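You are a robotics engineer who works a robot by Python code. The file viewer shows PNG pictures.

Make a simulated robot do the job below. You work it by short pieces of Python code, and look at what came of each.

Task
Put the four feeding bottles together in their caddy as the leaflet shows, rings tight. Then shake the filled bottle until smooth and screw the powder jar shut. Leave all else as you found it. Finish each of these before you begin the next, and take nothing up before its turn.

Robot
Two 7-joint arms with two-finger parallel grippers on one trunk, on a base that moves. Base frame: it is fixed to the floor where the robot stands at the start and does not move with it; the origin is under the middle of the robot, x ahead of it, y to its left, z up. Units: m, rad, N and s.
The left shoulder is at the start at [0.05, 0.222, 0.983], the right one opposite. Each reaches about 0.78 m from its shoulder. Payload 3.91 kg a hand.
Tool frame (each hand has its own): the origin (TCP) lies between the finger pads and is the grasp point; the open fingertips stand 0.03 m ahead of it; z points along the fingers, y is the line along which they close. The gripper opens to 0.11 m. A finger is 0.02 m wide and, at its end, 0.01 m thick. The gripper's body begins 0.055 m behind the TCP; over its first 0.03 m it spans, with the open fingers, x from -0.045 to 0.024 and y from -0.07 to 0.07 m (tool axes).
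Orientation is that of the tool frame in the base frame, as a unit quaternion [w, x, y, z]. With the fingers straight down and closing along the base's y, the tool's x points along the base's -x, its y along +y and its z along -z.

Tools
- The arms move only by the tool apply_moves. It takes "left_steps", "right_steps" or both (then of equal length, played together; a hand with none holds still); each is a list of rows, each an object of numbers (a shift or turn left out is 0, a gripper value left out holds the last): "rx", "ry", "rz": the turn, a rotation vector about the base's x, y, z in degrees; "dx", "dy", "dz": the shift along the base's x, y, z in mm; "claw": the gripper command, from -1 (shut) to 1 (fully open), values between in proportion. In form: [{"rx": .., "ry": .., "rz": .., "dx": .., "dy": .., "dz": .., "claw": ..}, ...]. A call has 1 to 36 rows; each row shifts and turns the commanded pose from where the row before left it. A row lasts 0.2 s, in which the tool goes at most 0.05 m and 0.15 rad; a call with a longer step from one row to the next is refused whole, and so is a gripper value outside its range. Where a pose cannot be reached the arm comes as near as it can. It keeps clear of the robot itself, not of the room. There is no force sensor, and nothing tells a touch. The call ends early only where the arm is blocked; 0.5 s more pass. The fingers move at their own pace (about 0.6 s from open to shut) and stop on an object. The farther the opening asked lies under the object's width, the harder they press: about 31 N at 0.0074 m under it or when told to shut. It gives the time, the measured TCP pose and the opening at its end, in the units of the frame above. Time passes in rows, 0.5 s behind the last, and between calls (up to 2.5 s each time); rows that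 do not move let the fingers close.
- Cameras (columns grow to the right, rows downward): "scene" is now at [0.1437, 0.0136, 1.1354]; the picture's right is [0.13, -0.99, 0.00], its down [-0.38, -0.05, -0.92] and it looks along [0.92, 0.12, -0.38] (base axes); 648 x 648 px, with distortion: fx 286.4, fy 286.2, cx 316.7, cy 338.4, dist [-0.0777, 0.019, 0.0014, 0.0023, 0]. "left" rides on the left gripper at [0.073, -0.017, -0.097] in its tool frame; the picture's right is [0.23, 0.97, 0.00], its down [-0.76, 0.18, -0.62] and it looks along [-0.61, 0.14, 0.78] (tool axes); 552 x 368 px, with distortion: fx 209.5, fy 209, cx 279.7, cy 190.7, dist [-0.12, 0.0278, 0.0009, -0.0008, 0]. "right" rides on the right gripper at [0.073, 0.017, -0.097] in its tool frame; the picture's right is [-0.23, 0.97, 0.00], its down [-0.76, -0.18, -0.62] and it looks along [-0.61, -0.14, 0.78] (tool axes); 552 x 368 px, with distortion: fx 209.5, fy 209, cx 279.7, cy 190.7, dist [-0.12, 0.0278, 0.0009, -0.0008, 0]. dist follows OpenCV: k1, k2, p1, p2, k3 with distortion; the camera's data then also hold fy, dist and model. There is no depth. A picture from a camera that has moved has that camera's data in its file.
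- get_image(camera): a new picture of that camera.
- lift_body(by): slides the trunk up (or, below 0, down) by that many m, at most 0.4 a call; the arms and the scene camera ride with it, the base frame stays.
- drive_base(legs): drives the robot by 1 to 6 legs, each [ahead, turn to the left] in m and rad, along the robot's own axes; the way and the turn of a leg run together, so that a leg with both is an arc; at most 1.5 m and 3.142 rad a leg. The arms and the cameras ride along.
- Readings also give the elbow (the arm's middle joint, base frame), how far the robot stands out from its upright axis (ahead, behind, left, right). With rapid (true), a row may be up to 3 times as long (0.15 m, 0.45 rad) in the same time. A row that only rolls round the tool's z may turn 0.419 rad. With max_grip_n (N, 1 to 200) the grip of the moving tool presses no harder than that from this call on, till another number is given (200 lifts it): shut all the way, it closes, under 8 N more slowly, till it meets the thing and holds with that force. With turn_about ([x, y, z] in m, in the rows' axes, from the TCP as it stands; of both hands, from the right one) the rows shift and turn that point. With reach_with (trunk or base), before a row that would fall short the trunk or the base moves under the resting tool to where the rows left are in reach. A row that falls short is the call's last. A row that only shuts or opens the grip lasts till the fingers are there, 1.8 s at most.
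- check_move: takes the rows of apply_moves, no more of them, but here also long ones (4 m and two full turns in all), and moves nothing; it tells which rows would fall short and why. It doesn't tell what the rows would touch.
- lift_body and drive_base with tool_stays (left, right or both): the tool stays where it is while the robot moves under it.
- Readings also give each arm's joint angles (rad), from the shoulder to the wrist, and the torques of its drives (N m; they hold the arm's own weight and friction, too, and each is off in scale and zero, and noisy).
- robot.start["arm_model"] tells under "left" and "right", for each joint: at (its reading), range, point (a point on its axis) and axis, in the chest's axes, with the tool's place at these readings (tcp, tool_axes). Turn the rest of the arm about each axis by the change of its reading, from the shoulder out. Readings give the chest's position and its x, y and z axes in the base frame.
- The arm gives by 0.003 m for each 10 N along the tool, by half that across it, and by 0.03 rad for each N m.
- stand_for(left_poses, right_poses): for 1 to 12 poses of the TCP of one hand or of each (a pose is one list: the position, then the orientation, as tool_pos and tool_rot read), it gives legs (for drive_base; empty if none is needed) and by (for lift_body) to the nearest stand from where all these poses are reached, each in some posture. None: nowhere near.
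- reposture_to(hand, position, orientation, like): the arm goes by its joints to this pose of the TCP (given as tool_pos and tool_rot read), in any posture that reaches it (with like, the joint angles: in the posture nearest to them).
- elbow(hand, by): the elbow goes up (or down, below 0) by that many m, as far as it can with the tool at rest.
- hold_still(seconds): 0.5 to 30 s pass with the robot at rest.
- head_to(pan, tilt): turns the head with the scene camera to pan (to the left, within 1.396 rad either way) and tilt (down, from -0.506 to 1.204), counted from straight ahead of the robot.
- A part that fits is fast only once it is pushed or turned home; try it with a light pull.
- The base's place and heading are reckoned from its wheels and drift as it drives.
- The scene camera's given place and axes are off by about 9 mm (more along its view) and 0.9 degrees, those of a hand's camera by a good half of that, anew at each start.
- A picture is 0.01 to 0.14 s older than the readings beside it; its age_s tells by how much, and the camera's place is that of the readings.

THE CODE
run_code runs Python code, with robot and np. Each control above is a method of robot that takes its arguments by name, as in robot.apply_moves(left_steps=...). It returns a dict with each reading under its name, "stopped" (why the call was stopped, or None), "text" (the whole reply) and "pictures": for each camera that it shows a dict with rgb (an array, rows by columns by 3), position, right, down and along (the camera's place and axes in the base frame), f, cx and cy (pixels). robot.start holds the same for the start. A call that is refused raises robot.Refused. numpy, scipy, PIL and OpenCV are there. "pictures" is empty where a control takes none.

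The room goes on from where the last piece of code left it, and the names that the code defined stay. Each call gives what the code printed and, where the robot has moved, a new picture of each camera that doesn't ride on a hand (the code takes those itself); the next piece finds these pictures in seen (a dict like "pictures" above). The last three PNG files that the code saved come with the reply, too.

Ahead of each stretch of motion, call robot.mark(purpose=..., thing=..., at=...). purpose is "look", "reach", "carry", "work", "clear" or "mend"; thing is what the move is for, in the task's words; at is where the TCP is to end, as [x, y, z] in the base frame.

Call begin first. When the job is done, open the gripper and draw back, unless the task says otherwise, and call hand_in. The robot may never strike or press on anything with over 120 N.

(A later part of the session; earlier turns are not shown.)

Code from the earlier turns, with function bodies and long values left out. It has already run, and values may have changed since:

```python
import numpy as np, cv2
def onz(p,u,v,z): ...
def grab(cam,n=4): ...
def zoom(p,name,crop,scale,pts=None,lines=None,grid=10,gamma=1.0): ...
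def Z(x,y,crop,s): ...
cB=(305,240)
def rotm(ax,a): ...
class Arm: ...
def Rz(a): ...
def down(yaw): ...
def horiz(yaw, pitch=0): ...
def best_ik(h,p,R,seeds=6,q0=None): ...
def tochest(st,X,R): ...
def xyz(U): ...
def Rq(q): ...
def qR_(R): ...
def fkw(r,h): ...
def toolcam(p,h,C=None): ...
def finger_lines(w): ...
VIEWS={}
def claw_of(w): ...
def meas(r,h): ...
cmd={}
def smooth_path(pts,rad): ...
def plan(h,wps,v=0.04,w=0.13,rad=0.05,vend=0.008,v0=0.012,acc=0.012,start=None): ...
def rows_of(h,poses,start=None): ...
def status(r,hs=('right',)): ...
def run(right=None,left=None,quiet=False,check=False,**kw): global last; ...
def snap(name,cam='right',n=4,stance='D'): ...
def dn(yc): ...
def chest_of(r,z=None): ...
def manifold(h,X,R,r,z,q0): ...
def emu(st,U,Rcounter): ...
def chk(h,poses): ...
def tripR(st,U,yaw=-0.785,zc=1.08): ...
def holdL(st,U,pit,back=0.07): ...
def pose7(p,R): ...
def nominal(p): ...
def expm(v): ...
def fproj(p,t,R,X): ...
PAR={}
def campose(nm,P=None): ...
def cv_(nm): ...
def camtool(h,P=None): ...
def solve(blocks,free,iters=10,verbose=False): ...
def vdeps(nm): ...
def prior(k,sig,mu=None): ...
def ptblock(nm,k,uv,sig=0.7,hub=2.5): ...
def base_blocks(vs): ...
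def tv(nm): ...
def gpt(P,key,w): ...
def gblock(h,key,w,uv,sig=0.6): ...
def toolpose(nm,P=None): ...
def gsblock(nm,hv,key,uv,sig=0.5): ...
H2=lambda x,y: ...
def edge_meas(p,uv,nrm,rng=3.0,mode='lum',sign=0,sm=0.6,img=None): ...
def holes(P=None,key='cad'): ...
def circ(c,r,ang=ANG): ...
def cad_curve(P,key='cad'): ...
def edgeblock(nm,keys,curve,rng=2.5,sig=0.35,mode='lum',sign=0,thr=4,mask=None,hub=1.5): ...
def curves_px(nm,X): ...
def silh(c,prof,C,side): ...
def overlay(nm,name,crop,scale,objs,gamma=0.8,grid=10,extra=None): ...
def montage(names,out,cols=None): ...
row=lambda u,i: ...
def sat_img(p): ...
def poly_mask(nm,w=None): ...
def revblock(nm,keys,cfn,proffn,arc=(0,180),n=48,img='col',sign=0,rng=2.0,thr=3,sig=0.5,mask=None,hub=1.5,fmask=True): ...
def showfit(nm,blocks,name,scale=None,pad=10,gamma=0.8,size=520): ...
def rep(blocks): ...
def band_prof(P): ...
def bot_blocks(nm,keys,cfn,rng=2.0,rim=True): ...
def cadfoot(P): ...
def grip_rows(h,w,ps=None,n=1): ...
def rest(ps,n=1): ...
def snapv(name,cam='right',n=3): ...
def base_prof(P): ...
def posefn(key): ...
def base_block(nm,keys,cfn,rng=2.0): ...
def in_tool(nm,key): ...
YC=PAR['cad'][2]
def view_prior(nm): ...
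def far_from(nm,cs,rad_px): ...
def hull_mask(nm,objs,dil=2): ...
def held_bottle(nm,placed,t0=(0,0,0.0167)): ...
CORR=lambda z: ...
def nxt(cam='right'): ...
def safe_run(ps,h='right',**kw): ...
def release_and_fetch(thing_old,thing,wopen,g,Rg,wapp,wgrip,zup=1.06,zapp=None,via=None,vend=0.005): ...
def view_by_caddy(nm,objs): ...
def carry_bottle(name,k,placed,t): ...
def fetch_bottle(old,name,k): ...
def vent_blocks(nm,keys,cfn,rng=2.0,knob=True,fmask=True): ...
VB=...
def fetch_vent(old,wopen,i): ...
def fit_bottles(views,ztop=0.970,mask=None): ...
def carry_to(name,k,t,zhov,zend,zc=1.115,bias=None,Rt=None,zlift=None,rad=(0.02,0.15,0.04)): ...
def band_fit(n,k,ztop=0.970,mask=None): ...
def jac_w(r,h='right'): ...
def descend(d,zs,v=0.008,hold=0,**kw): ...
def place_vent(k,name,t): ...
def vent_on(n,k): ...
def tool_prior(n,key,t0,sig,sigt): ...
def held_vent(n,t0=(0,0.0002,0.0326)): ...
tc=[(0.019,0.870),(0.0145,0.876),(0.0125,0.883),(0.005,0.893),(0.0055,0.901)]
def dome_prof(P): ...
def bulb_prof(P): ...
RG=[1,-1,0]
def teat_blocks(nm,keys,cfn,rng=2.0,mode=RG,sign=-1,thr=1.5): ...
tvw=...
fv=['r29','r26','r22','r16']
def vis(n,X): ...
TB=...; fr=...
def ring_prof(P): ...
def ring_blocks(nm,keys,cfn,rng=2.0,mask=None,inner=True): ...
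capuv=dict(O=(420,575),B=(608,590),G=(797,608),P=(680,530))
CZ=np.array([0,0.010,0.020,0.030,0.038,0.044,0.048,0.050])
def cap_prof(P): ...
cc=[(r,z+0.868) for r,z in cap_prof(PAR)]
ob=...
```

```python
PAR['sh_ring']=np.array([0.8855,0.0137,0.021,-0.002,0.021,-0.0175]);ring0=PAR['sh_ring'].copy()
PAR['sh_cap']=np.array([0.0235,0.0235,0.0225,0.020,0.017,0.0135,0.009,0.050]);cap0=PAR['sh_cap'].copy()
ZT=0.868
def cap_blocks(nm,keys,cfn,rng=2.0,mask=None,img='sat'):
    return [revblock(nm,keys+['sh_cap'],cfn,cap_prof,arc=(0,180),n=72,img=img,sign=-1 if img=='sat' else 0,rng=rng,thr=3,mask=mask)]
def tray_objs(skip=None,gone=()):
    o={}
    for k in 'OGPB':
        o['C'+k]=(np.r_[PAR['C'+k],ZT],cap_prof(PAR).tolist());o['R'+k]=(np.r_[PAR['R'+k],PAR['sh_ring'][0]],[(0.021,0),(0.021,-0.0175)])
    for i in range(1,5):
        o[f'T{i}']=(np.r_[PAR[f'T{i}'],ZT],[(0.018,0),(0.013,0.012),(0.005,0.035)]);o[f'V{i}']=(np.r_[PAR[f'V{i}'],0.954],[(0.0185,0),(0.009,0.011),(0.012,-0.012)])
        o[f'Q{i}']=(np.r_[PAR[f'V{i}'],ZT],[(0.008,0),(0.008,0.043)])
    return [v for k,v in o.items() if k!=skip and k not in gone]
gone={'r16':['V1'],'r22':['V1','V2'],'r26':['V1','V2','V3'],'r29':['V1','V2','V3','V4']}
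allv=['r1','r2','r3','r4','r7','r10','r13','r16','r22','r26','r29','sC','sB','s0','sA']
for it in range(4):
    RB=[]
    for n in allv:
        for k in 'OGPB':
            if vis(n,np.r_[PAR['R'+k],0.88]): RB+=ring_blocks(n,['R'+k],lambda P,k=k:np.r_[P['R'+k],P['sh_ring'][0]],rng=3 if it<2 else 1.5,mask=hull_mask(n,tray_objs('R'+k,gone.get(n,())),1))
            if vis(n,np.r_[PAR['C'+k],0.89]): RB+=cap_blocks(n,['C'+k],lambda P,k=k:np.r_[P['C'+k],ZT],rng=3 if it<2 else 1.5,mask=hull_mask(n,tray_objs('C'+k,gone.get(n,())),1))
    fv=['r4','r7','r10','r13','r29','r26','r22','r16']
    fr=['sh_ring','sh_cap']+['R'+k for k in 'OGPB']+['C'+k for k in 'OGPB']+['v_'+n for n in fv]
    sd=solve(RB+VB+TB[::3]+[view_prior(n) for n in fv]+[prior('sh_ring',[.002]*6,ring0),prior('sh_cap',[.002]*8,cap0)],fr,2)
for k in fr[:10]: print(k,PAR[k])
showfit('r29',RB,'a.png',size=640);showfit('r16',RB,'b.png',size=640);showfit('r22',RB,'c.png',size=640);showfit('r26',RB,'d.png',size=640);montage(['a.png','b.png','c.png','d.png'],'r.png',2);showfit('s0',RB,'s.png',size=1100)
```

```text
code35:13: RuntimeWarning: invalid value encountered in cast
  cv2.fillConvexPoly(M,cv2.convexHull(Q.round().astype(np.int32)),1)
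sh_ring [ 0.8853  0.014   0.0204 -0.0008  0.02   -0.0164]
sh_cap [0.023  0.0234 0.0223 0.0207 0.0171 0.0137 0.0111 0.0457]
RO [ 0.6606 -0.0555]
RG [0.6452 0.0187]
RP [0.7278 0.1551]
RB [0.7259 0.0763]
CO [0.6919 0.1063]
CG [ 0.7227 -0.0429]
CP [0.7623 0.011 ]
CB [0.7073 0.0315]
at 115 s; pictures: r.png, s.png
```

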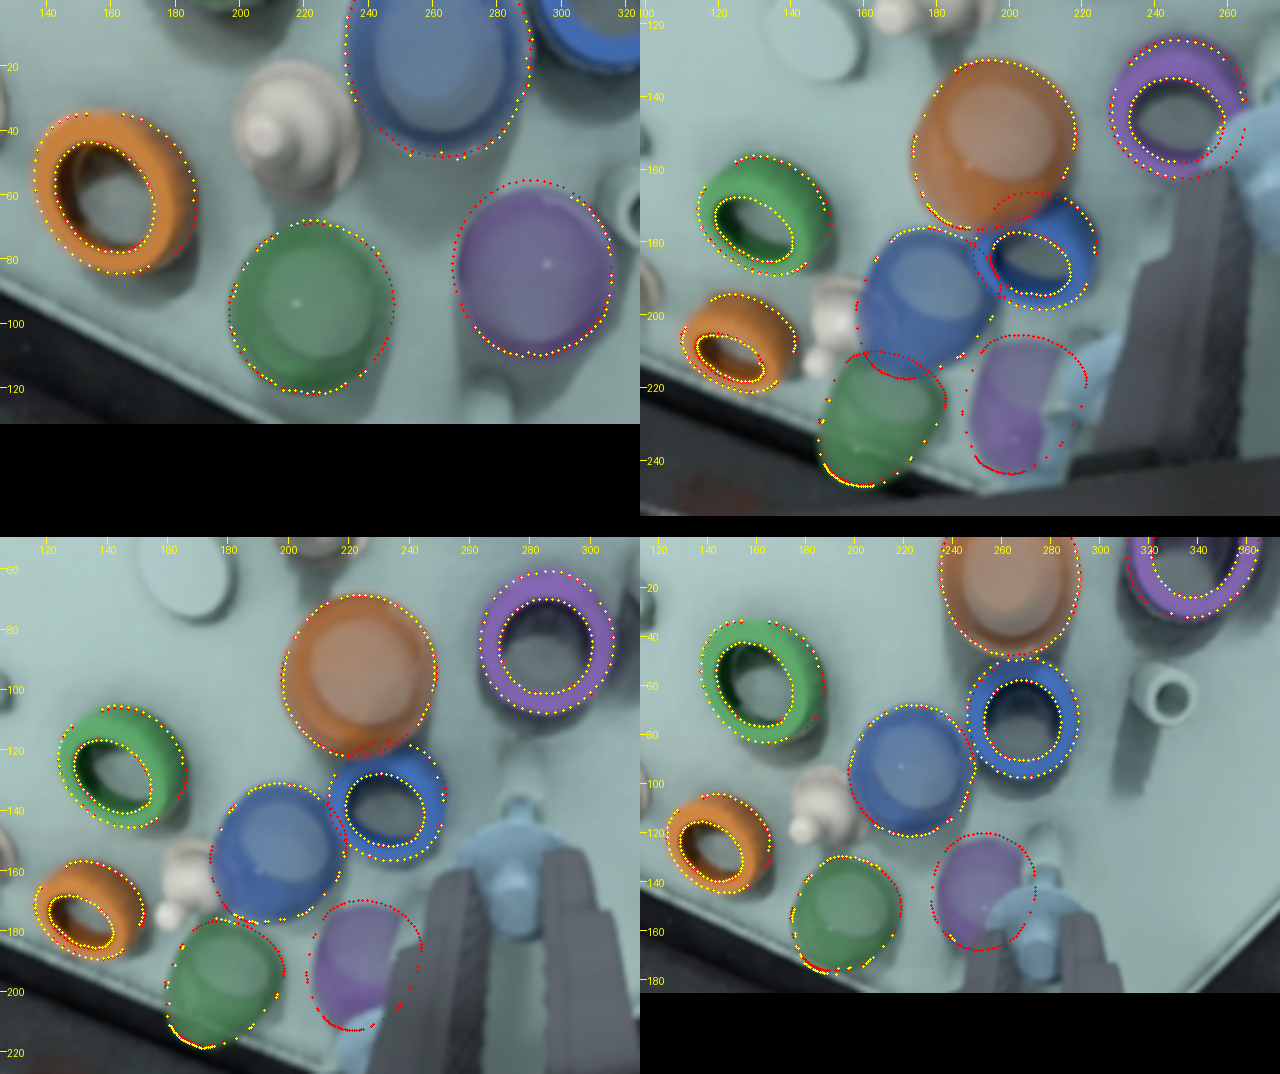

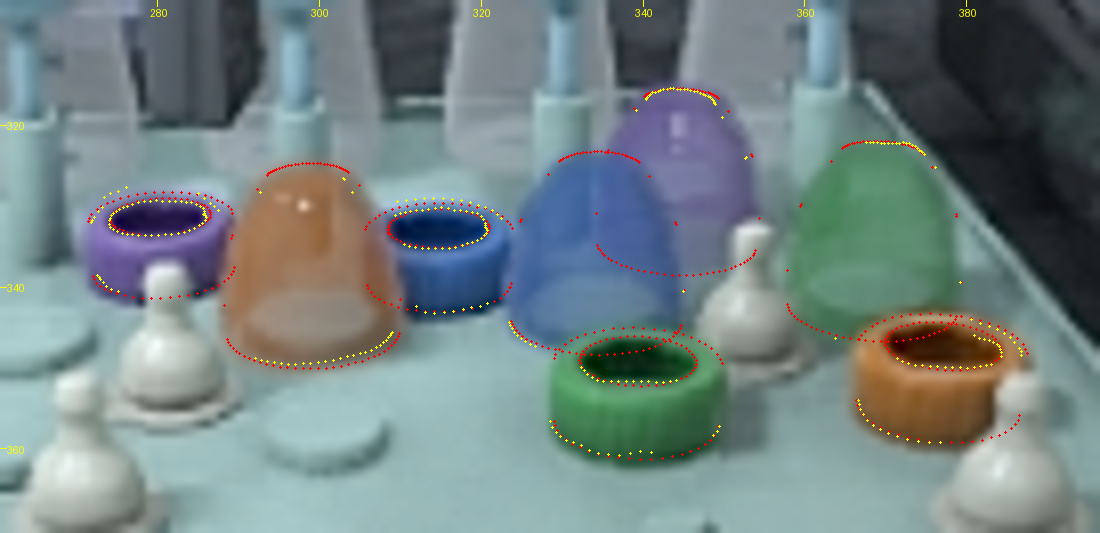

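```python
def solids(gone):
    o={}
    for k in 'OGPB':
        o['C'+k]=(PAR['C'+k],[(r+0.0005,z+ZT) for r,z in cap_prof(PAR)]);o['R'+k]=(PAR['R'+k],[(0.021,ZT),(0.021,0.8855)])
    for i in range(1,5):
        o[f'T{i}']=(PAR[f'T{i}'],[(0.0183,ZT),(0.0183,0.8695),(0.0135,0.8696),(0.0135,0.878),(0.0055,0.89),(0.0055,0.904)]);o[f'Q{i}']=(PAR[f'V{i}'],[(0.0082,ZT),(0.0082,0.912)])
    for k in ['D1','D2','D3']: o[k]=(PAR[k][:2],[(0.017,ZT),(0.017,0.873)])
    return {k:v for k,v in o.items() if k not in gone}
def clearance(c,ztip,yaw,w,gone):
    best=(9,None)
    for k,(p,prof) in solids(gone).items():
        q=Rz(-yaw)[:2,:2]@(p-c);prof=np.array(prof)
        for z in np.arange(ztip,prof[-1,1],0.002):
            r=np.interp(z,prof[:,1],prof[:,0]);th=0.0105 if z<ztip+0.022 else 0.016
            dx=max(abs(q[0])-0.0102,0);dy=max(abs(q[1])-(w/2+th),w/2-abs(q[1]),0)
            d=np.hypot(dx,dy)-r
            if d<best[0]:best=(d,k)
    return best
gone=[]
for i in [1,2,3,4]:
    gone.append(f'T{i}')
    print(i,[(yd,round(clearance(PAR[f'T{i}'],0.8905,np.radians(yd),0.024,gone)[0]*1000)) for yd in range(-120,31,15)])
for k in 'OGPB':
    gone.append('R'+k)
    print(k,[(yd,round(clearance(PAR['R'+k],0.873,np.radians(yd),0.050,gone)[0]*1000)) for yd in range(-165,16,10)])
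```

```text
1 [(-120, 34), (-105, 35), (-90, 36), (-75, 34), (-60, 34), (-45, 37), (-30, 42), (-15, 47), (0, 48), (15, 44), (30, 39)]
2 [(-120, 6), (-105, 4), (-90, 4), (-75, 8), (-60, 13), (-45, 17), (-30, 19), (-15, 15), (0, 10), (15, 5), (30, 4)]
3 [(-120, 1), (-105, 0), (-90, 3), (-75, 4), (-60, 0), (-45, -2), (-30, 0), (-15, 0), (0, -2), (15, 0), (30, 1)]
4 [(-120, 74), (-105, 73), (-90, 73), (-75, 75), (-60, 73), (-45, 73), (-30, 75), (-15, 79), (0, 85), (15, 87), (30, 82)]
O [(-165, 19), (-155, 18), (-145, 18), (-135, 19), (-125, 13), (-115, 8), (-105, 3), (-95, 0), (-85, 1), (-75, 1), (-65, 0), (-55, 2), (-45, 6), (-35, 11), (-25, 17), (-15, 19), (-5, 18), (5, 19), (15, 19)]
G [(-165, 33), (-155, 29), (-145, 24), (-135, 19), (-125, 13), (-115, 8), (-105, 3), (-95, 0), (-85, 1), (-75, 1), (-65, 0), (-55, 2), (-45, 6), (-35, 11), (-25, 17), (-15, 23), (-5, 27), (5, 32), (15, 33)]
P [(-165, -4), (-155, -6), (-145, -5), (-135, -6), (-125, -3), (-115, 4), (-105, 10), (-95, 16), (-85, 12), (-75, 6), (-65, 1), (-55, -2), (-45, -2), (-35, -4), (-25, -8), (-15, -8), (-5, -8), (5, -6), (15, -4)]
B [(-165, -9), (-155, -14), (-145, -18), (-135, -17), (-125, -17), (-115, -18), (-105, -13), (-95, -7), (-85, -1), (-75, 4), (-65, -1), (-55, -7), (-45, -12), (-35, -15), (-25, -14), (-15, -14), (-5, -14), (5, -10), (15, -9)]
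at 115 s; pictures: none, as the robot has not moved
```

```python
def held_teat(n,t0=(0,0.0002,0.052),mode=RG,sign=-1,sx=.003):
    x,R=toolpose(n);c0=x+R@np.array(t0);PAR['o']=np.r_[c0,0,0]
    for it in range(3):
        Bk=[revblock(n,['o'],posefn('o'),lambda P:[P['sh_teat'][1],0],arc=(0,180),n=72,img=mode,sign=sign,rng=3.0 if it==0 else 1.5,thr=1.5)]
        solve(Bk+[tool_prior(n,'o',t0,[sx,.001,.0005],.02)],['o'],3)
    print(n,PAR['o'],in_tool(n,'o'));rep(Bk);return in_tool(n,'o')[0],Bk
def fetch_teat(old,wopen,i,yaw,wapp=0.026,zup=1.075):
    g=np.r_[PAR[f'T{i}'],0.9205]
    ps,pp=release_and_fetch(old,'teat',wopen,g,down(np.radians(yaw)),wapp,None,zup=zup,zapp=0.99,via=[(xyz([0.68,0.10,1.06]),None,wapp)])
    run(right=ps,quiet=True)
    robot.mark(purpose="reach",thing='teat',at=list(g))
    pp=rest(pp,1);safe_run(pp+grip_rows('right',0.005,pp))
    n=nxt();t,Bk=held_teat(n);showfit(n,Bk,'r2.png',pad=30);return t
t=fetch_teat('vent',0.034,1,-35)
```

```text
right hand would fall short: row 16 (row 16: joint 4 at its end (1 is at the shoulder); short by 0.019 m and 0.07 rad; another posture of the arm reaches the last pose; with reach_with the robot looks for a place from which the rows are in reach)
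Traceback (most recent call last):
  File "code59", line 15, in <module>
    t=fetch_teat('vent',0.034,1,-35)
  File "code59", line 10, in fetch_teat
    ps,pp=release_and_fetch(old,'teat',wopen,g,down(np.radians(yaw)),wapp,None,zup=zup,zapp=0.99,via=[(xyz([0.68,0.10,1.06]),None,wapp)])
          ~~~~~~~~~~~~~~~~~^^^^^^^^^^^^^^^^^^^^^^^^^^^^^^^^^^^^^^^^^^^^^^^^^^^^^^^^^^^^^^^^^^^^^^^^^^^^^^^^^^^^^^^^^^^^^^^^^^^^^^^^^^^^^^
  File "code37", line 23, in release_and_fetch
    if 'every row' not in ck['text']: print(ck['text']);raise RuntimeError('short')
                                                        ^^^^^^^^^^^^^^^^^^^^^^^^^^^
RuntimeError: short
at 115 s; pictures: scene
```

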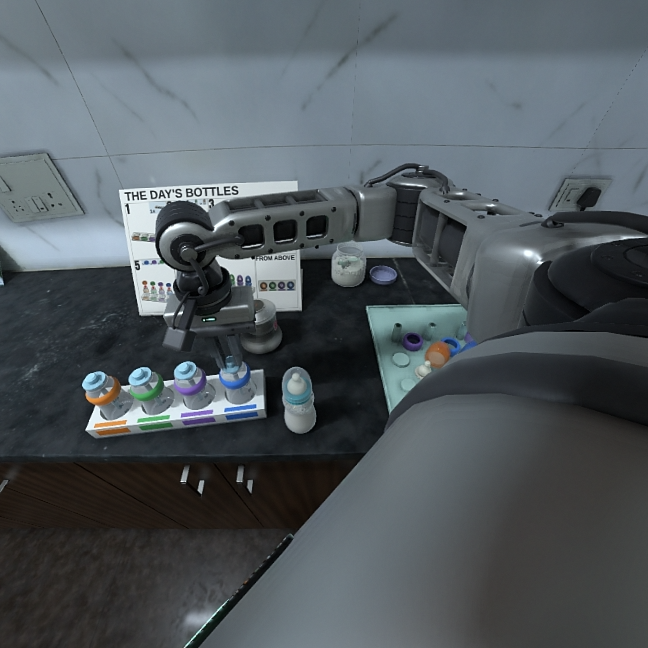

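```python
def fetch_teat(old,wopen,i,yaw,wapp=0.026,zup=1.075,zapp=0.965,via=(0.70,0.11,1.03)):
    g=np.r_[PAR[f'T{i}'],0.9205]
    ps,pp=release_and_fetch(old,'teat',wopen,g,down(np.radians(yaw)),wapp,None,zup=zup,zapp=zapp,via=[(xyz(via),dn(-0.55),wapp)] if via else None)
    run(right=ps,quiet=True)
    robot.mark(purpose="reach",thing='teat',at=list(g))
    pp=rest(pp,1);safe_run(pp+grip_rows('right',0.005,pp))
    n=nxt();t,Bk=held_teat(n);showfit(n,Bk,'r2.png',pad=30);return t
t=fetch_teat('vent',0.034,1,-35,zapp=0.958)
```

```text
t=120.2 right pos [0.5877 0.14   0.9208] err mm [ 1.  -0.2  0.3] deg [ 0.07 -0.14  0.2 ] w 0.0101
   q [ 1.11  2.03 -1.86  2.44 -2.02  0.97 -1.04] tau [ 2.42  3.98  4.19  0.18 -0.03  0.13  0.12] elb [ 0.55 -0.09  1.28] chest z 1.234
r32 [ 0.5867  0.1406  0.8684 -0.0069 -0.0047] (array([ 0.0006, -0.0003,  0.0523]), array([ 0.0065,  0.0056, -1.    ]))
r32 41 rms 0.19 mean 0.07 |
at 120 s; pictures: scene, r2.png
```

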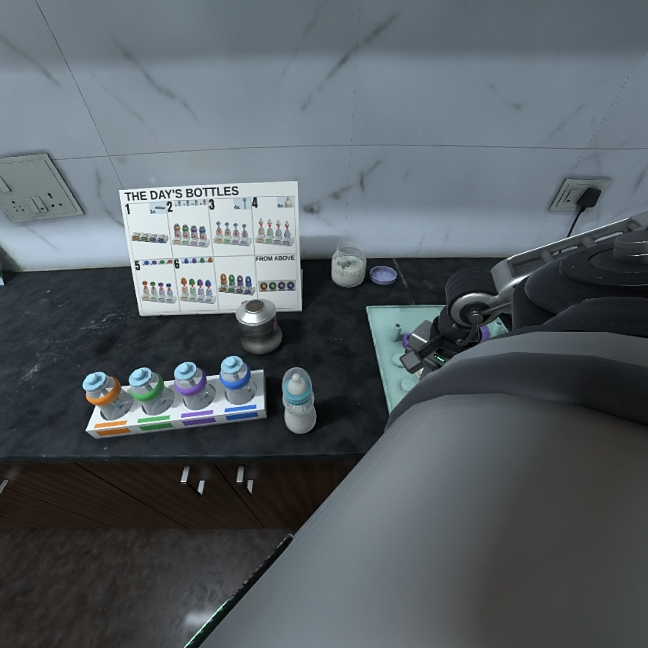

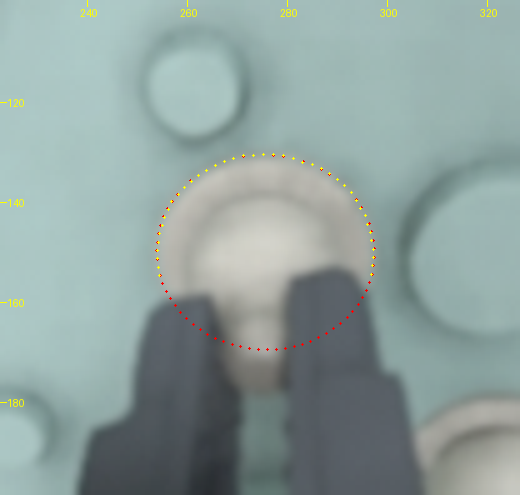

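```python
def carry_to(name,k,t,zhov,zend,zc=1.115,bias=None,Rt=None,zlift=None,via=None,rad=(0.02,0.15,0.04)):
    t=np.array(t);Rt=down(YC) if Rt is None else Rt
    b=np.array({'O':(0.0005,-0.0002),'G':(0.0,-0.0003),'P':(-0.0003,0),'B':(0.0006,0.0003)}[k]) if bias is None else bias
    tg=np.r_[PAR['B'+k]-(Rt@t)[:2]+b,zhov]
    robot.mark(purpose="carry",thing=name,at=[tg[0],tg[1],zend])
    g=cmd['right'][0]
    wps=[(np.r_[g[:2],zlift or zc],None)]+([(xyz(via),dn(-0.55))] if via else [])+[(CORR(zc),dn(-0.2)),(np.r_[tg[:2],zc],Rt),(tg,None)]
    rad=list(rad)
    if via: rad.insert(1,0.1)
    safe_run(plan('right',wps,v=0.045,rad=rad))
    return nxt()
PAR['BO']=np.array([0.4567,0.6905]);PAR['BG']=np.array([0.4795,0.6178]);PAR['BP']=np.array([0.5044,0.5477]);PAR['BB']=np.array([0.5305,0.4767])
n=carry_to('teat, onto the orange bottle','O',t,1.043,1.025,zc=1.088,zlift=0.964,via=(0.69,0.12,1.04),rad=(0.012,0.15,0.03))
zoom(VIEWS[n],'r.png',(225,80,330,200),8)
t2,Bk=held_teat(n,t,mode=[1,0,-1],sx=.001);tb,B2=band_fit(n,'O');d=tb-PAR['o'][:3];print('to go',d*1000,(tb[:2]-PAR['BO'])*1000)
showfit(n,Bk+B2,'r2.png',pad=20,size=700)
```

```text
t=124.7 right pos [0.4564 0.6918 1.0429] err mm [-1.3  1.1 -0.1] deg [0.11 0.02 0.04] w 0.0101
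   q [ 1.5  -0.02 -1.42  0.89 -1.72  1.64 -1.6 ] tau [22.64 -0.21  5.5  -0.15 -0.14  0.08  0.19] elb [0.53 0.41 1.22] chest z 1.2338
r33 [ 0.4554  0.6914  0.9901  0.0227 -0.0082] (array([0.0008, 0.    , 0.0523]), array([ 0.0142, -0.0181, -0.9997]))
r33 36 rms 0.38 mean 0.05 | 
to go [  1.1061   0.1464 -20.2782] [-0.1488  1.0101]
at 125 s; pictures: scene, r.png, r2.png
```

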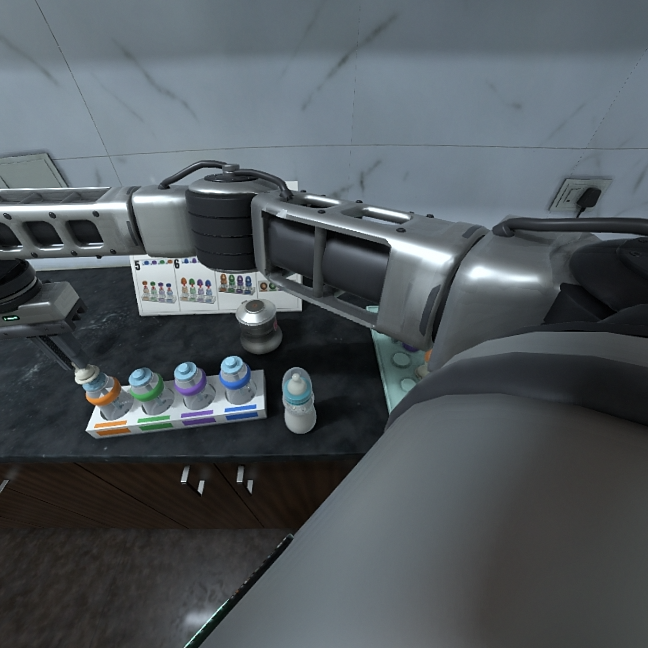

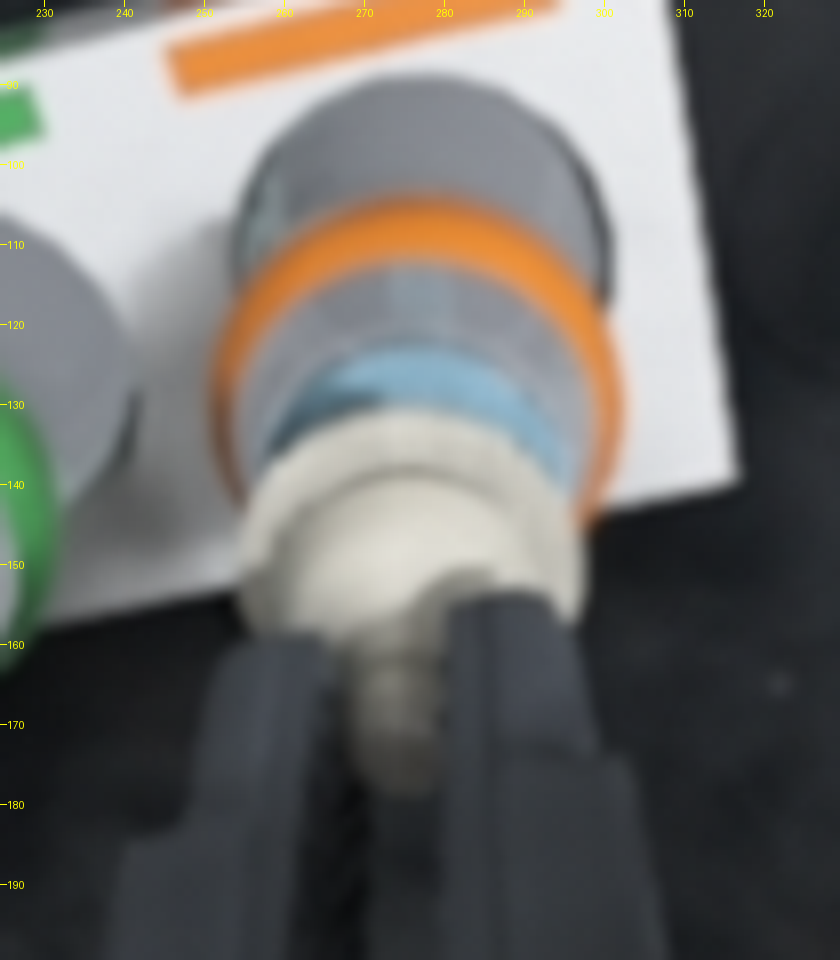

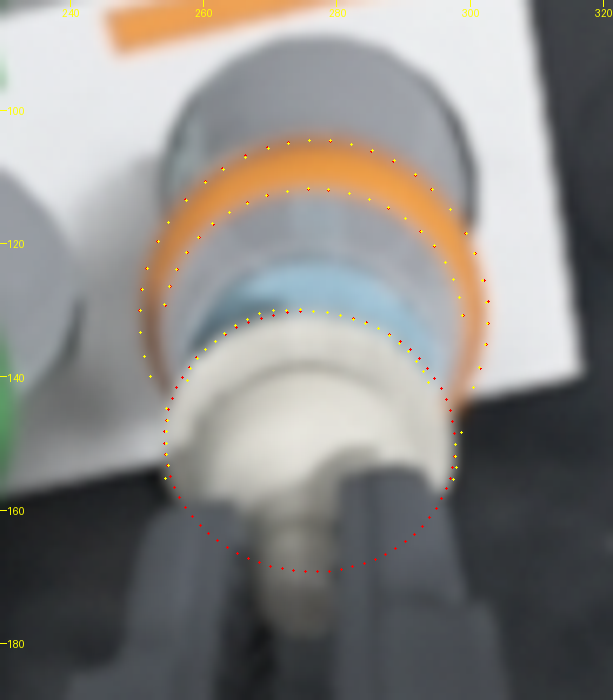

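```python
def disc_fit(n,k,arc=(0,70)):
    PAR['tv']=np.r_[PAR['B'+k],0.9712];c0=PAR['tv'].copy()
    for it in range(3):
        Bk=[revblock(n,['tv'],lambda P:P['tv'],lambda P:[0.0183,0],arc=arc,n=72,img=[-1,0,1],sign=-1,rng=2.5,thr=2)]
        solve(Bk+[prior('tv',[.003,.003,.0001],c0)],['tv'],2)
    return PAR['tv'].copy(),Bk
tv_,B3=disc_fit(n,'O');print('vent-bottle',(tv_-tb)*1000)
descend(d+[0.0,0,0],[1.037,0.9728+t2[2]-0.0015],v=0.006)
n=nxt();t3,Bk=held_teat(n,t2,mode=[1,0,-1],sx=.001);tb,B2=band_fit(n,'O');d=tb-PAR['o'][:3];print('to go',d*1000,tb)
zoom(VIEWS[n],'r.png',(225,80,330,200),8)
ns=nxt('scene');zoom(VIEWS[ns],'s.png',(50,335,180,440),7)
```

```text
vent-bottle [ 0.1874 -0.307   1.3711]
t=125.7 right pos [0.4578 0.6897 1.0259] err mm [-1.  -1.2  2.3] deg [0.23 0.04 0.04] w 0.0101
   q [ 1.47 -0.02 -1.44  0.89 -1.74  1.61 -1.6 ] tau [21.08 -0.12  4.83 -0.23 -0.11  0.1   0.1 ] elb [0.53 0.41 1.21] chest z 1.2339
r34 [ 0.4574  0.6896  0.9724  0.0043 -0.0065] (array([ 0.0004, -0.0007,  0.0525]), array([ 0.0071,  0.0003, -1.    ]))
r34 32 rms 0.25 mean 0.02 | 
to go [-0.7783  1.3657 -2.6926] [0.4566 0.691  0.9697]
at 126 s; pictures: scene, r.png, s.png
```

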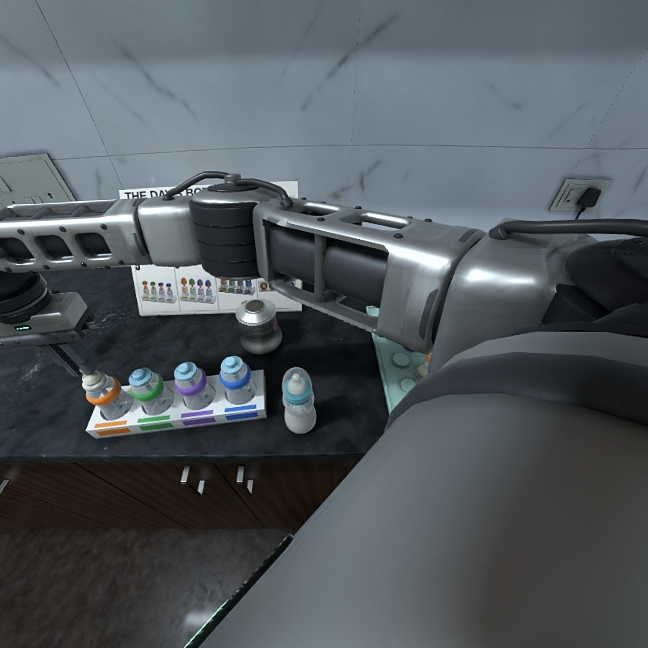

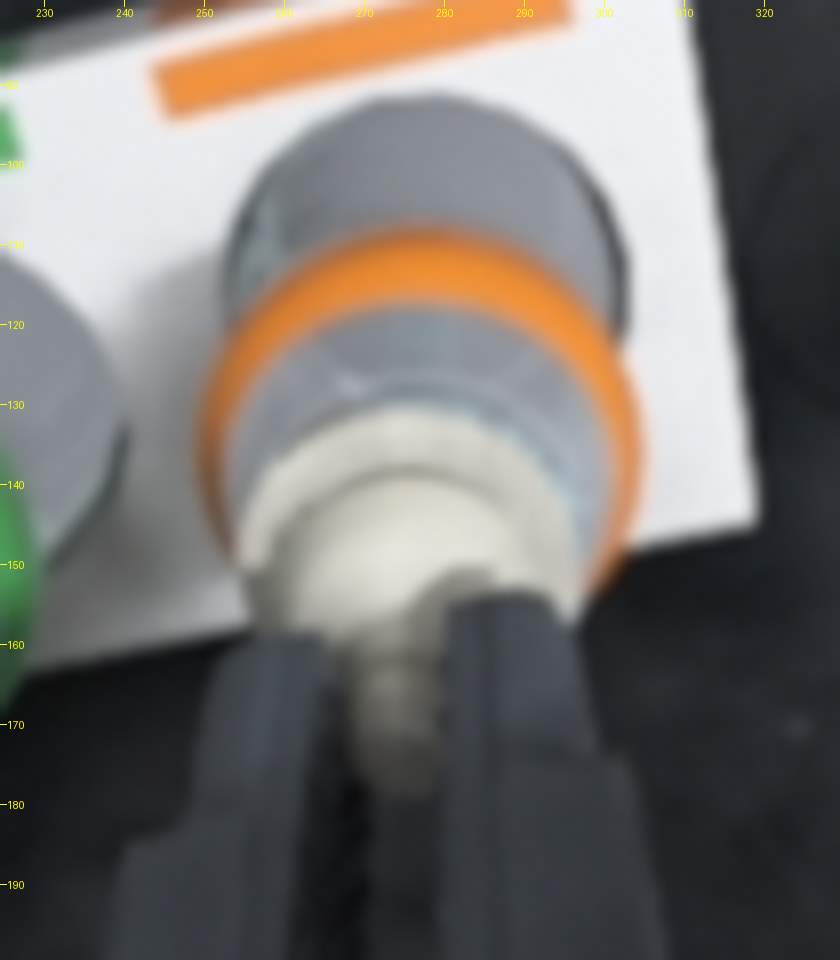

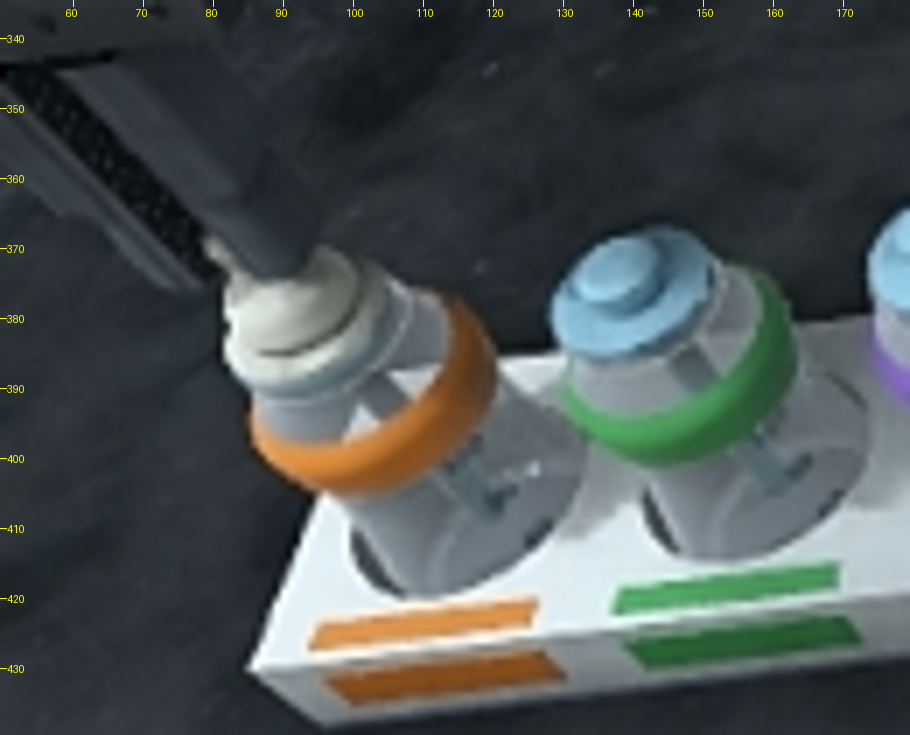

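```python
def nudge(d,h='right'):
    c=cmd[h][0]+np.array(d);return run(**{h:[[c,cmd[h][1],cmd[h][2]]]})
def teat_off(k,t):
    n=nxt();t3,Bk=held_teat(n,t,mode=[1,0,-1],sx=.001);tb,B2=band_fit(n,k);d=tb-PAR['o'][:3];print('to go',d*1000,tb)
    zoom(VIEWS[n],'r.png',(225,80,330,200),6);return d,n
nudge([-0.0009,0.0008,0.0013])
d,n=teat_off('O',t2)
```

```text
t=126.0 right pos [0.4578 0.6902 1.0259] err mm [-0.1 -1.5  1. ] deg [0.11 0.02 0.04] w 0.0101
   q [ 1.47 -0.02 -1.44  0.88 -1.74  1.61 -1.6 ] tau [23.21 -1.17  5.4  -0.61  0.03  0.17  0.06] elb [0.52 0.41 1.21] chest z 1.2339
r36 [ 0.4575  0.6895  0.9732  0.0073 -0.0064] (array([ 0.0004, -0.0007,  0.0526]), array([ 0.0075, -0.0038, -1.    ]))
r36 32 rms 0.23 mean 0.04 | 
to go [-0.5541  1.1681 -3.3257] [0.4569 0.6907 0.9699]
at 126 s; pictures: scene, r.png
```

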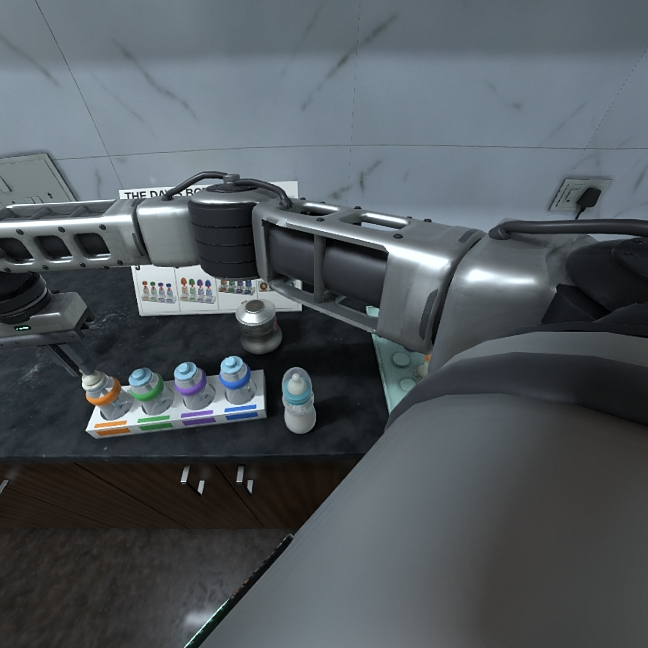

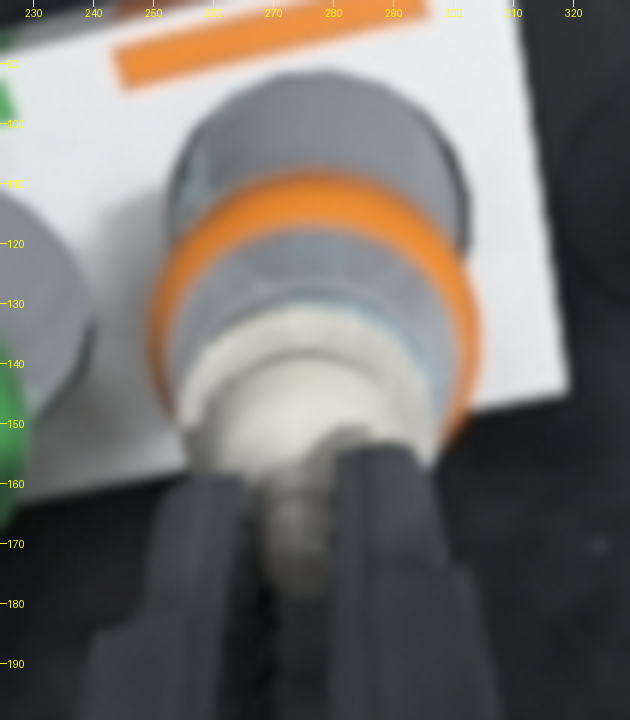

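```python
nudge([-0.0006,0.0011,0.0])
d,n=teat_off('O',t2)
```

```text
t=126.5 right pos [0.4568 0.6924 1.0246] err mm [-0.5 -0.4 -0.3] deg [0.11 0.02 0.04] w 0.0101
   q [ 1.47 -0.03 -1.44  0.87 -1.74  1.61 -1.61] tau [23.22 -1.09  5.55 -0.61 -0.03  0.08  0.07] elb [0.52 0.41 1.21] chest z 1.2338
r37 [ 0.4568  0.6917  0.9722  0.0053 -0.0066] (array([ 0.0003, -0.0007,  0.0525]), array([ 0.0063, -0.0014, -1.    ]))
r37 32 rms 0.17 mean 0.02 | 
to go [-0.4434  0.5662 -2.5129] [0.4563 0.6922 0.9696]
at 127 s; pictures: scene, r.png
```

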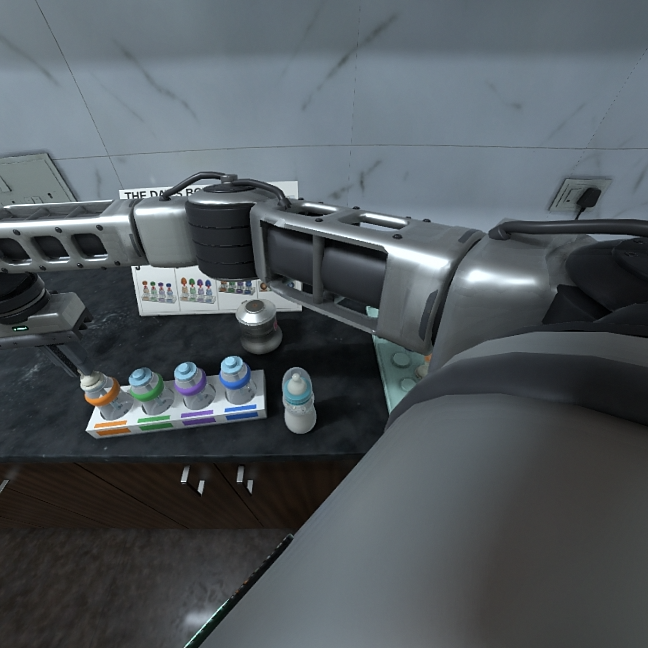

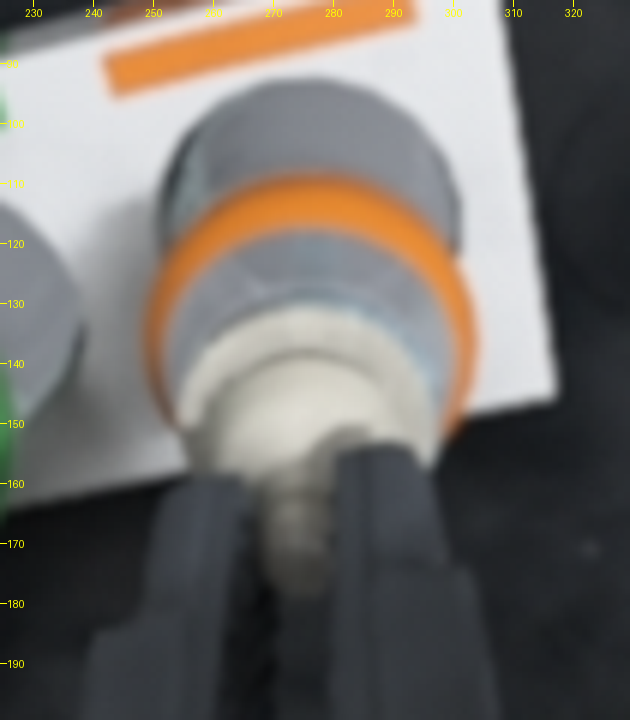

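```python
PAR['BO']=np.array([0.4563,0.6917])
t=fetch_teat('teat',0.026,2,-32,zapp=0.975)
ns=nxt('scene');zoom(VIEWS[ns],'s.png',(60,335,280,440),5)
```

```text
t=132.4 right pos [0.6479 0.1344 0.9215] err mm [-2.4 -0.2  1. ] deg [-0.03 -0.11 -0.05] w 0.0099
   q [ 1.09  2.   -1.73  2.24 -1.81  0.98 -1.31] tau [ 3.48  4.93  5.24 -0.39 -0.07  0.15  0.15] elb [ 0.56 -0.08  1.27] chest z 1.2283
r38 [ 0.6498  0.1331  0.8694 -0.0089 -0.0053] (array([-0.0019, -0.0008,  0.0523]), array([ 0.0058,  0.0065, -1.    ]))
r38 39 rms 0.19 mean 0.09 |
at 132 s; pictures: scene, r2.png, s.png
```

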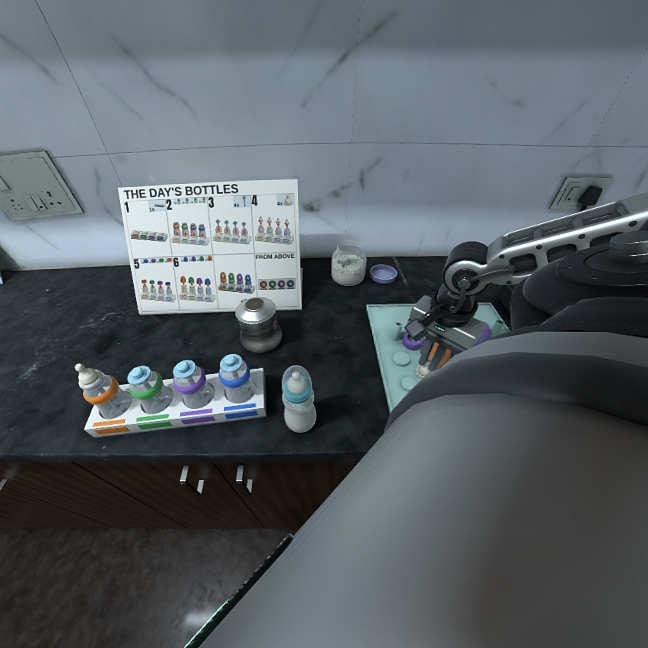

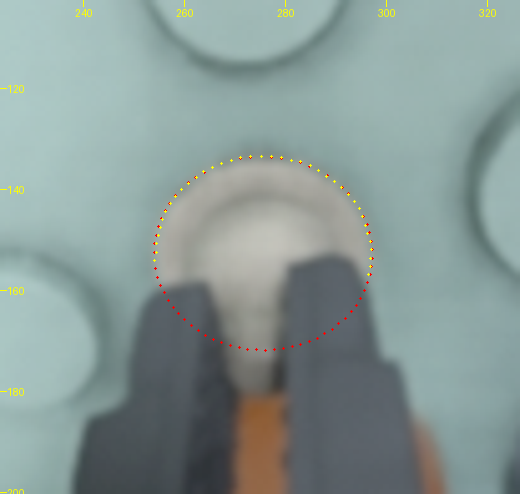

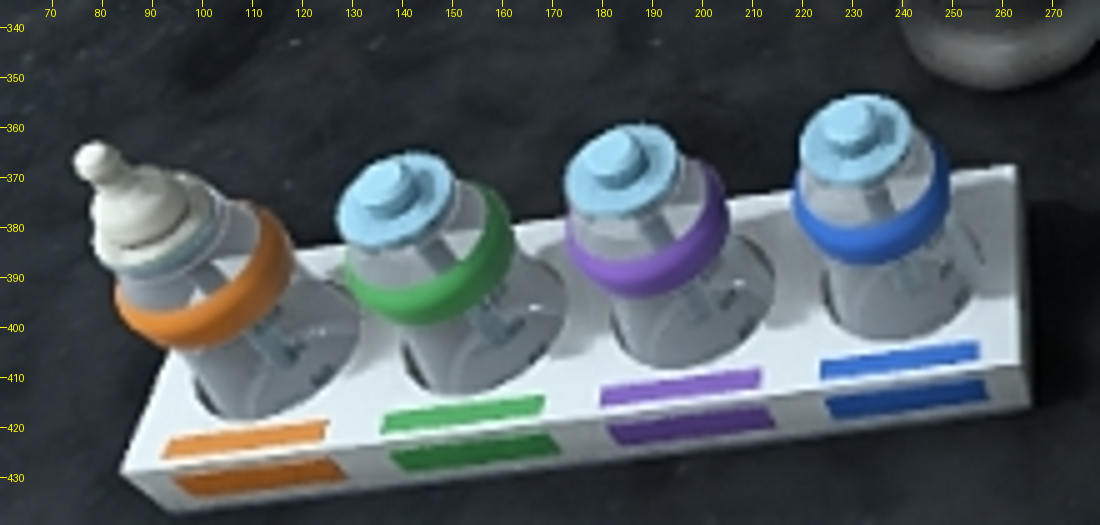

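```python
def place_teat(k,name,t,zlift=0.98,via=(0.70,0.12,1.04)):
    n=carry_to('teat, onto the %s bottle'%name,k,t,1.039,1.025,zc=1.09,zlift=zlift,via=via,rad=(0.012,0.15,0.025))
    t2,Bk=held_teat(n,t,mode=[1,0,-1],sx=.001);tb,B2=band_fit(n,k);d=tb-PAR['o'][:3];print('to go',d*1000,(tb[:2]-PAR['B'+k])*1000)
    assert np.linalg.norm(d[:2])<0.004
    descend(d,[1.035,0.9726+t2[2]-0.001],v=0.006)
    d,n=teat_off(k,t2);return d,n,t2
d,n,t2=place_teat('G','green',t)
```

```text
t=136.7 right pos [0.4764 0.6169 1.0389] err mm [-1.  -0.8 -0.1] deg [-0.11 -0.02 -0.07] w 0.0098
   q [ 1.47  0.28 -1.43  1.38 -1.69  1.66 -1.4 ] tau [21.85  0.06  7.52 -0.34  0.01  0.16  0.16] elb [0.6  0.35 1.21] chest z 1.2322
r40 [ 0.4783  0.6173  0.9859  0.0273 -0.0126] (array([-0.0019, -0.0006,  0.0524]), array([ 0.0202, -0.0221, -0.9996]))
r40 40 rms 0.44 mean -0.03 | 
to go [  1.1968   0.5432 -16.1797] [0.0343 0.0885]
t=137.7 right pos [0.4778 0.6182 1.0252] err mm [-0.8 -0.   1.2] deg [ 0.    0.   -0.07] w 0.0098
   q [ 1.44  0.28 -1.44  1.38 -1.71  1.64 -1.41] tau [20.14  0.18  6.78 -0.35 -0.07  0.14  0.15] elb [0.6  0.35 1.2 ] chest z 1.2322
r41 [ 0.4802  0.6179  0.972   0.0022 -0.0086] (array([-0.0024, -0.0005,  0.0526]), array([ 0.0076,  0.0013, -1.    ]))
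r41 39 rms 0.26 mean 0.01 | 
to go [-0.4653  0.1811 -2.3964] [0.4797 0.6181 0.9696]
at 138 s; pictures: scene, r.png
```

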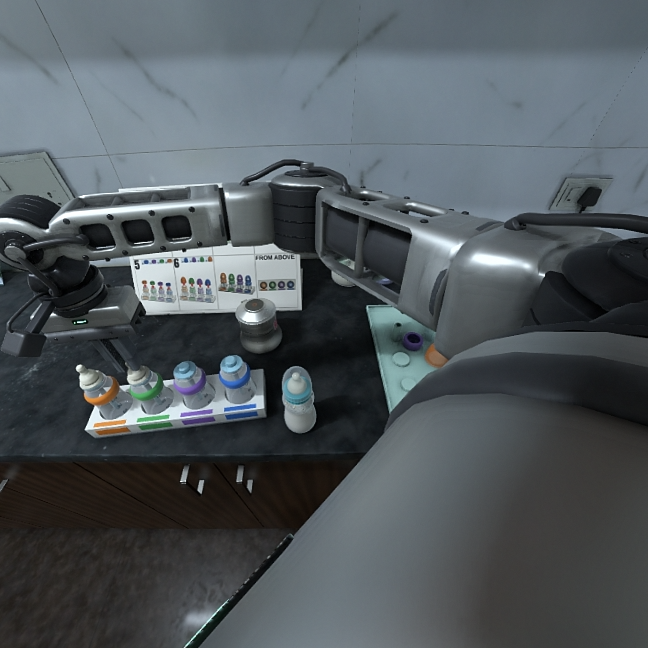

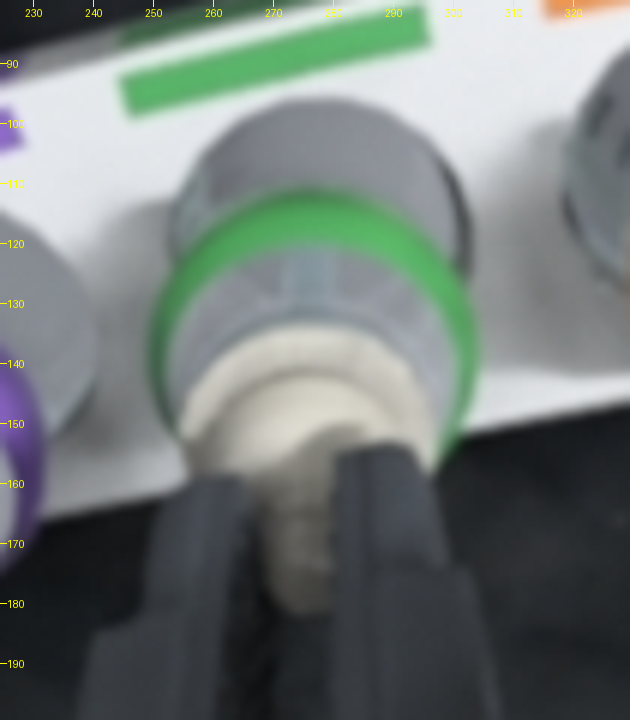

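```python
gone=['T1','T2','T3']
cl=[(clearance(PAR['T3'],0.8915,np.radians(yd),0.021,gone),yd) for yd in range(-100,-60,3)];print([(round(c[0]*1000,1),c[1],y) for c,y in cl])
yb=max(cl)[1]
def fetch_teat(old,wopen,i,yaw,wapp=0.026,zup=1.075,zapp=0.965,via=(0.70,0.11,1.03),zg=0.9205):
    g=np.r_[PAR[f'T{i}'],zg]
    ps,pp=release_and_fetch(old,'teat',wopen,g,down(np.radians(yaw)),wapp,None,zup=zup,zapp=zapp,via=[(xyz(via),dn(-0.7),wapp)] if via else None)
    run(right=ps,quiet=True)
    robot.mark(purpose="reach",thing='teat',at=list(g))
    pp=rest(pp,1);safe_run(pp+grip_rows('right',0.005,pp))
    n=nxt();t,Bk=held_teat(n,(0,0,zg-0.8684));showfit(n,Bk,'r2.png',pad=50);return t
t=fetch_teat('teat',0.021,3,yb,wapp=0.021,zapp=0.995,via=(0.71,0.05,1.04),zg=0.9215)
```

```text
[(np.float64(2.0), 'CG', -100), (np.float64(2.5), 'CG', -97), (np.float64(3.0), 'CG', -94), (np.float64(3.7), 'CG', -91), (np.float64(4.4), 'CG', -88), (np.float64(5.2), 'CG', -85), (np.float64(6.1), 'CG', -82), (np.float64(5.5), 'CB', -79), (np.float64(4.5), 'CB', -76), (np.float64(3.6), 'CB', -73), (np.float64(2.8), 'CB', -70), (np.float64(2.0), 'CB', -67), (np.float64(1.4), 'CB', -64), (np.float64(0.8), 'CB', -61)]
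t=144.5 right pos [ 0.6871 -0.0113  0.9192] err mm [-2.5 -1.4 -2.3] deg [-0.09  0.08  0.03] w 0.0102
   q [ 1.4   2.31 -1.96  1.93 -1.65  1.05 -1.11] tau [-1.51  1.59  6.48 -0.93 -0.05  0.14  0.12] elb [ 0.47 -0.14  1.26] chest z 1.2339
r42 [ 0.6858 -0.0105  0.8674  0.0055  0.0016] (array([ 0.0005, -0.0014,  0.0528]), array([-0.0089, -0.0012, -1.    ]))
r42 36 rms 0.19 mean -0.06 |
at 144 s; pictures: scene, r2.png
```

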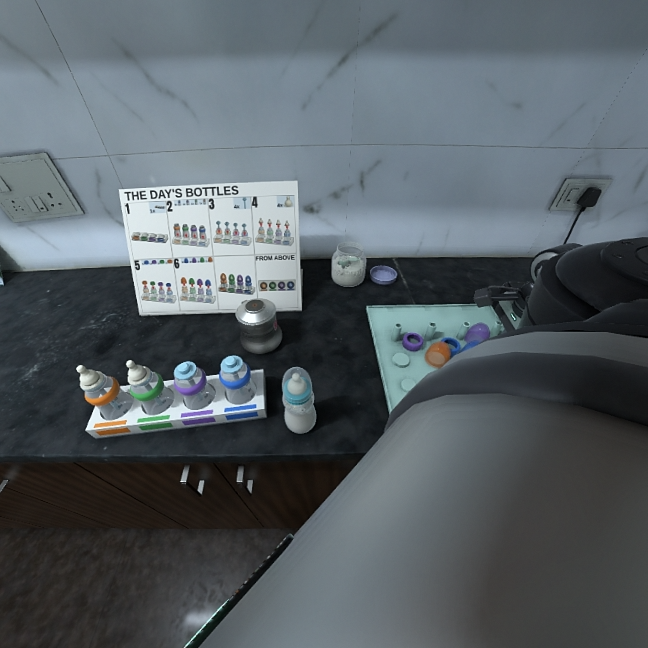

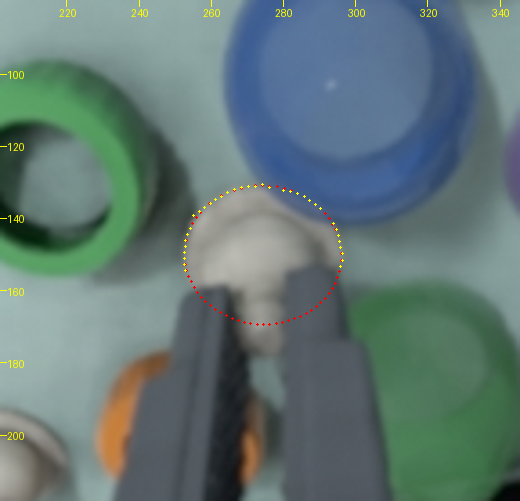

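```python
def carry_to(name,k,t,zhov,zend,zc=1.115,bias=None,Rt=None,zlift=None,via=None,rad=(0.02,0.15,0.04)):
    t=np.array(t);Rt=down(YC) if Rt is None else Rt
    b=np.array({'O':(0.0005,-0.0002),'G':(0.0003,0.0),'P':(-0.0003,0),'B':(0.0006,0.0003)}[k]) if bias is None else bias
    tg=np.r_[PAR['B'+k]-(Rt@t)[:2]+b,zhov]
    robot.mark(purpose="carry",thing=name,at=[tg[0],tg[1],zend])
    g=cmd['right'][0];y0=np.arctan2(-cmd['right'][1][1,0],-cmd['right'][1][0,0]);y1=np.arctan2(-Rt[1,0],-Rt[0,0])
    P_=[np.r_[g[:2],zlift or zc]]+([xyz(via)] if via else [])+[CORR(zc),np.r_[tg[:2],zc]]
    s=np.r_[0,np.cumsum(np.linalg.norm(np.diff(np.array(P_),axis=0),axis=1))];s/=s[-1]
    wps=[(p,down(y0+(y1-y0)*f)) for p,f in zip(P_,s)]+[(tg,Rt)]
    rad=list(rad)
    if via: rad.insert(1,0.1)
    safe_run(plan('right',wps,v=0.045,rad=rad))
    return nxt()
d,n,t2=place_teat('P','purple',t,zlift=0.995,via=(0.71,0.06,1.05))
```

```text
t=149.2 right pos [0.5037 0.5503 1.0401] err mm [-0.4  1.1  1.1] deg [0.11 0.02 0.04] w 0.0102
   q [ 1.4   0.52 -1.36  1.7  -1.71  1.7  -1.34] tau [20.24 -0.77  7.33 -0.69  0.08  0.21  0.06] elb [0.64 0.29 1.19] chest z 1.2354
r43 [ 0.5033  0.5489  0.9866  0.0243 -0.0063] (array([ 0.0005, -0.0011,  0.0529]), array([ 0.0125, -0.0175, -0.9998]))
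r43 41 rms 0.32 mean -0.04 | 
to go [  1.567   -0.0591 -16.8169] [0.4722 1.0947]
t=150.3 right pos [0.5044 0.5477 1.0261] err mm [-1.2 -1.4  1.6] deg [0.11 0.02 0.04] w 0.0102
   q [ 1.37  0.53 -1.38  1.7  -1.73  1.68 -1.35] tau [19.45  0.06  7.07 -0.26  0.07  0.17  0.12] elb [0.64 0.29 1.19] chest z 1.2355
r44 [0.5049 0.547  0.9726 0.0136 0.0009] (array([ 0.0001, -0.0011,  0.0529]), array([ 0.0027, -0.0107, -0.9999]))
r44 41 rms 0.33 mean 0.09 | 
to go [-0.9689  0.9907 -2.8342] [0.504  0.548  0.9697]
at 150 s; pictures: scene, r.png
```

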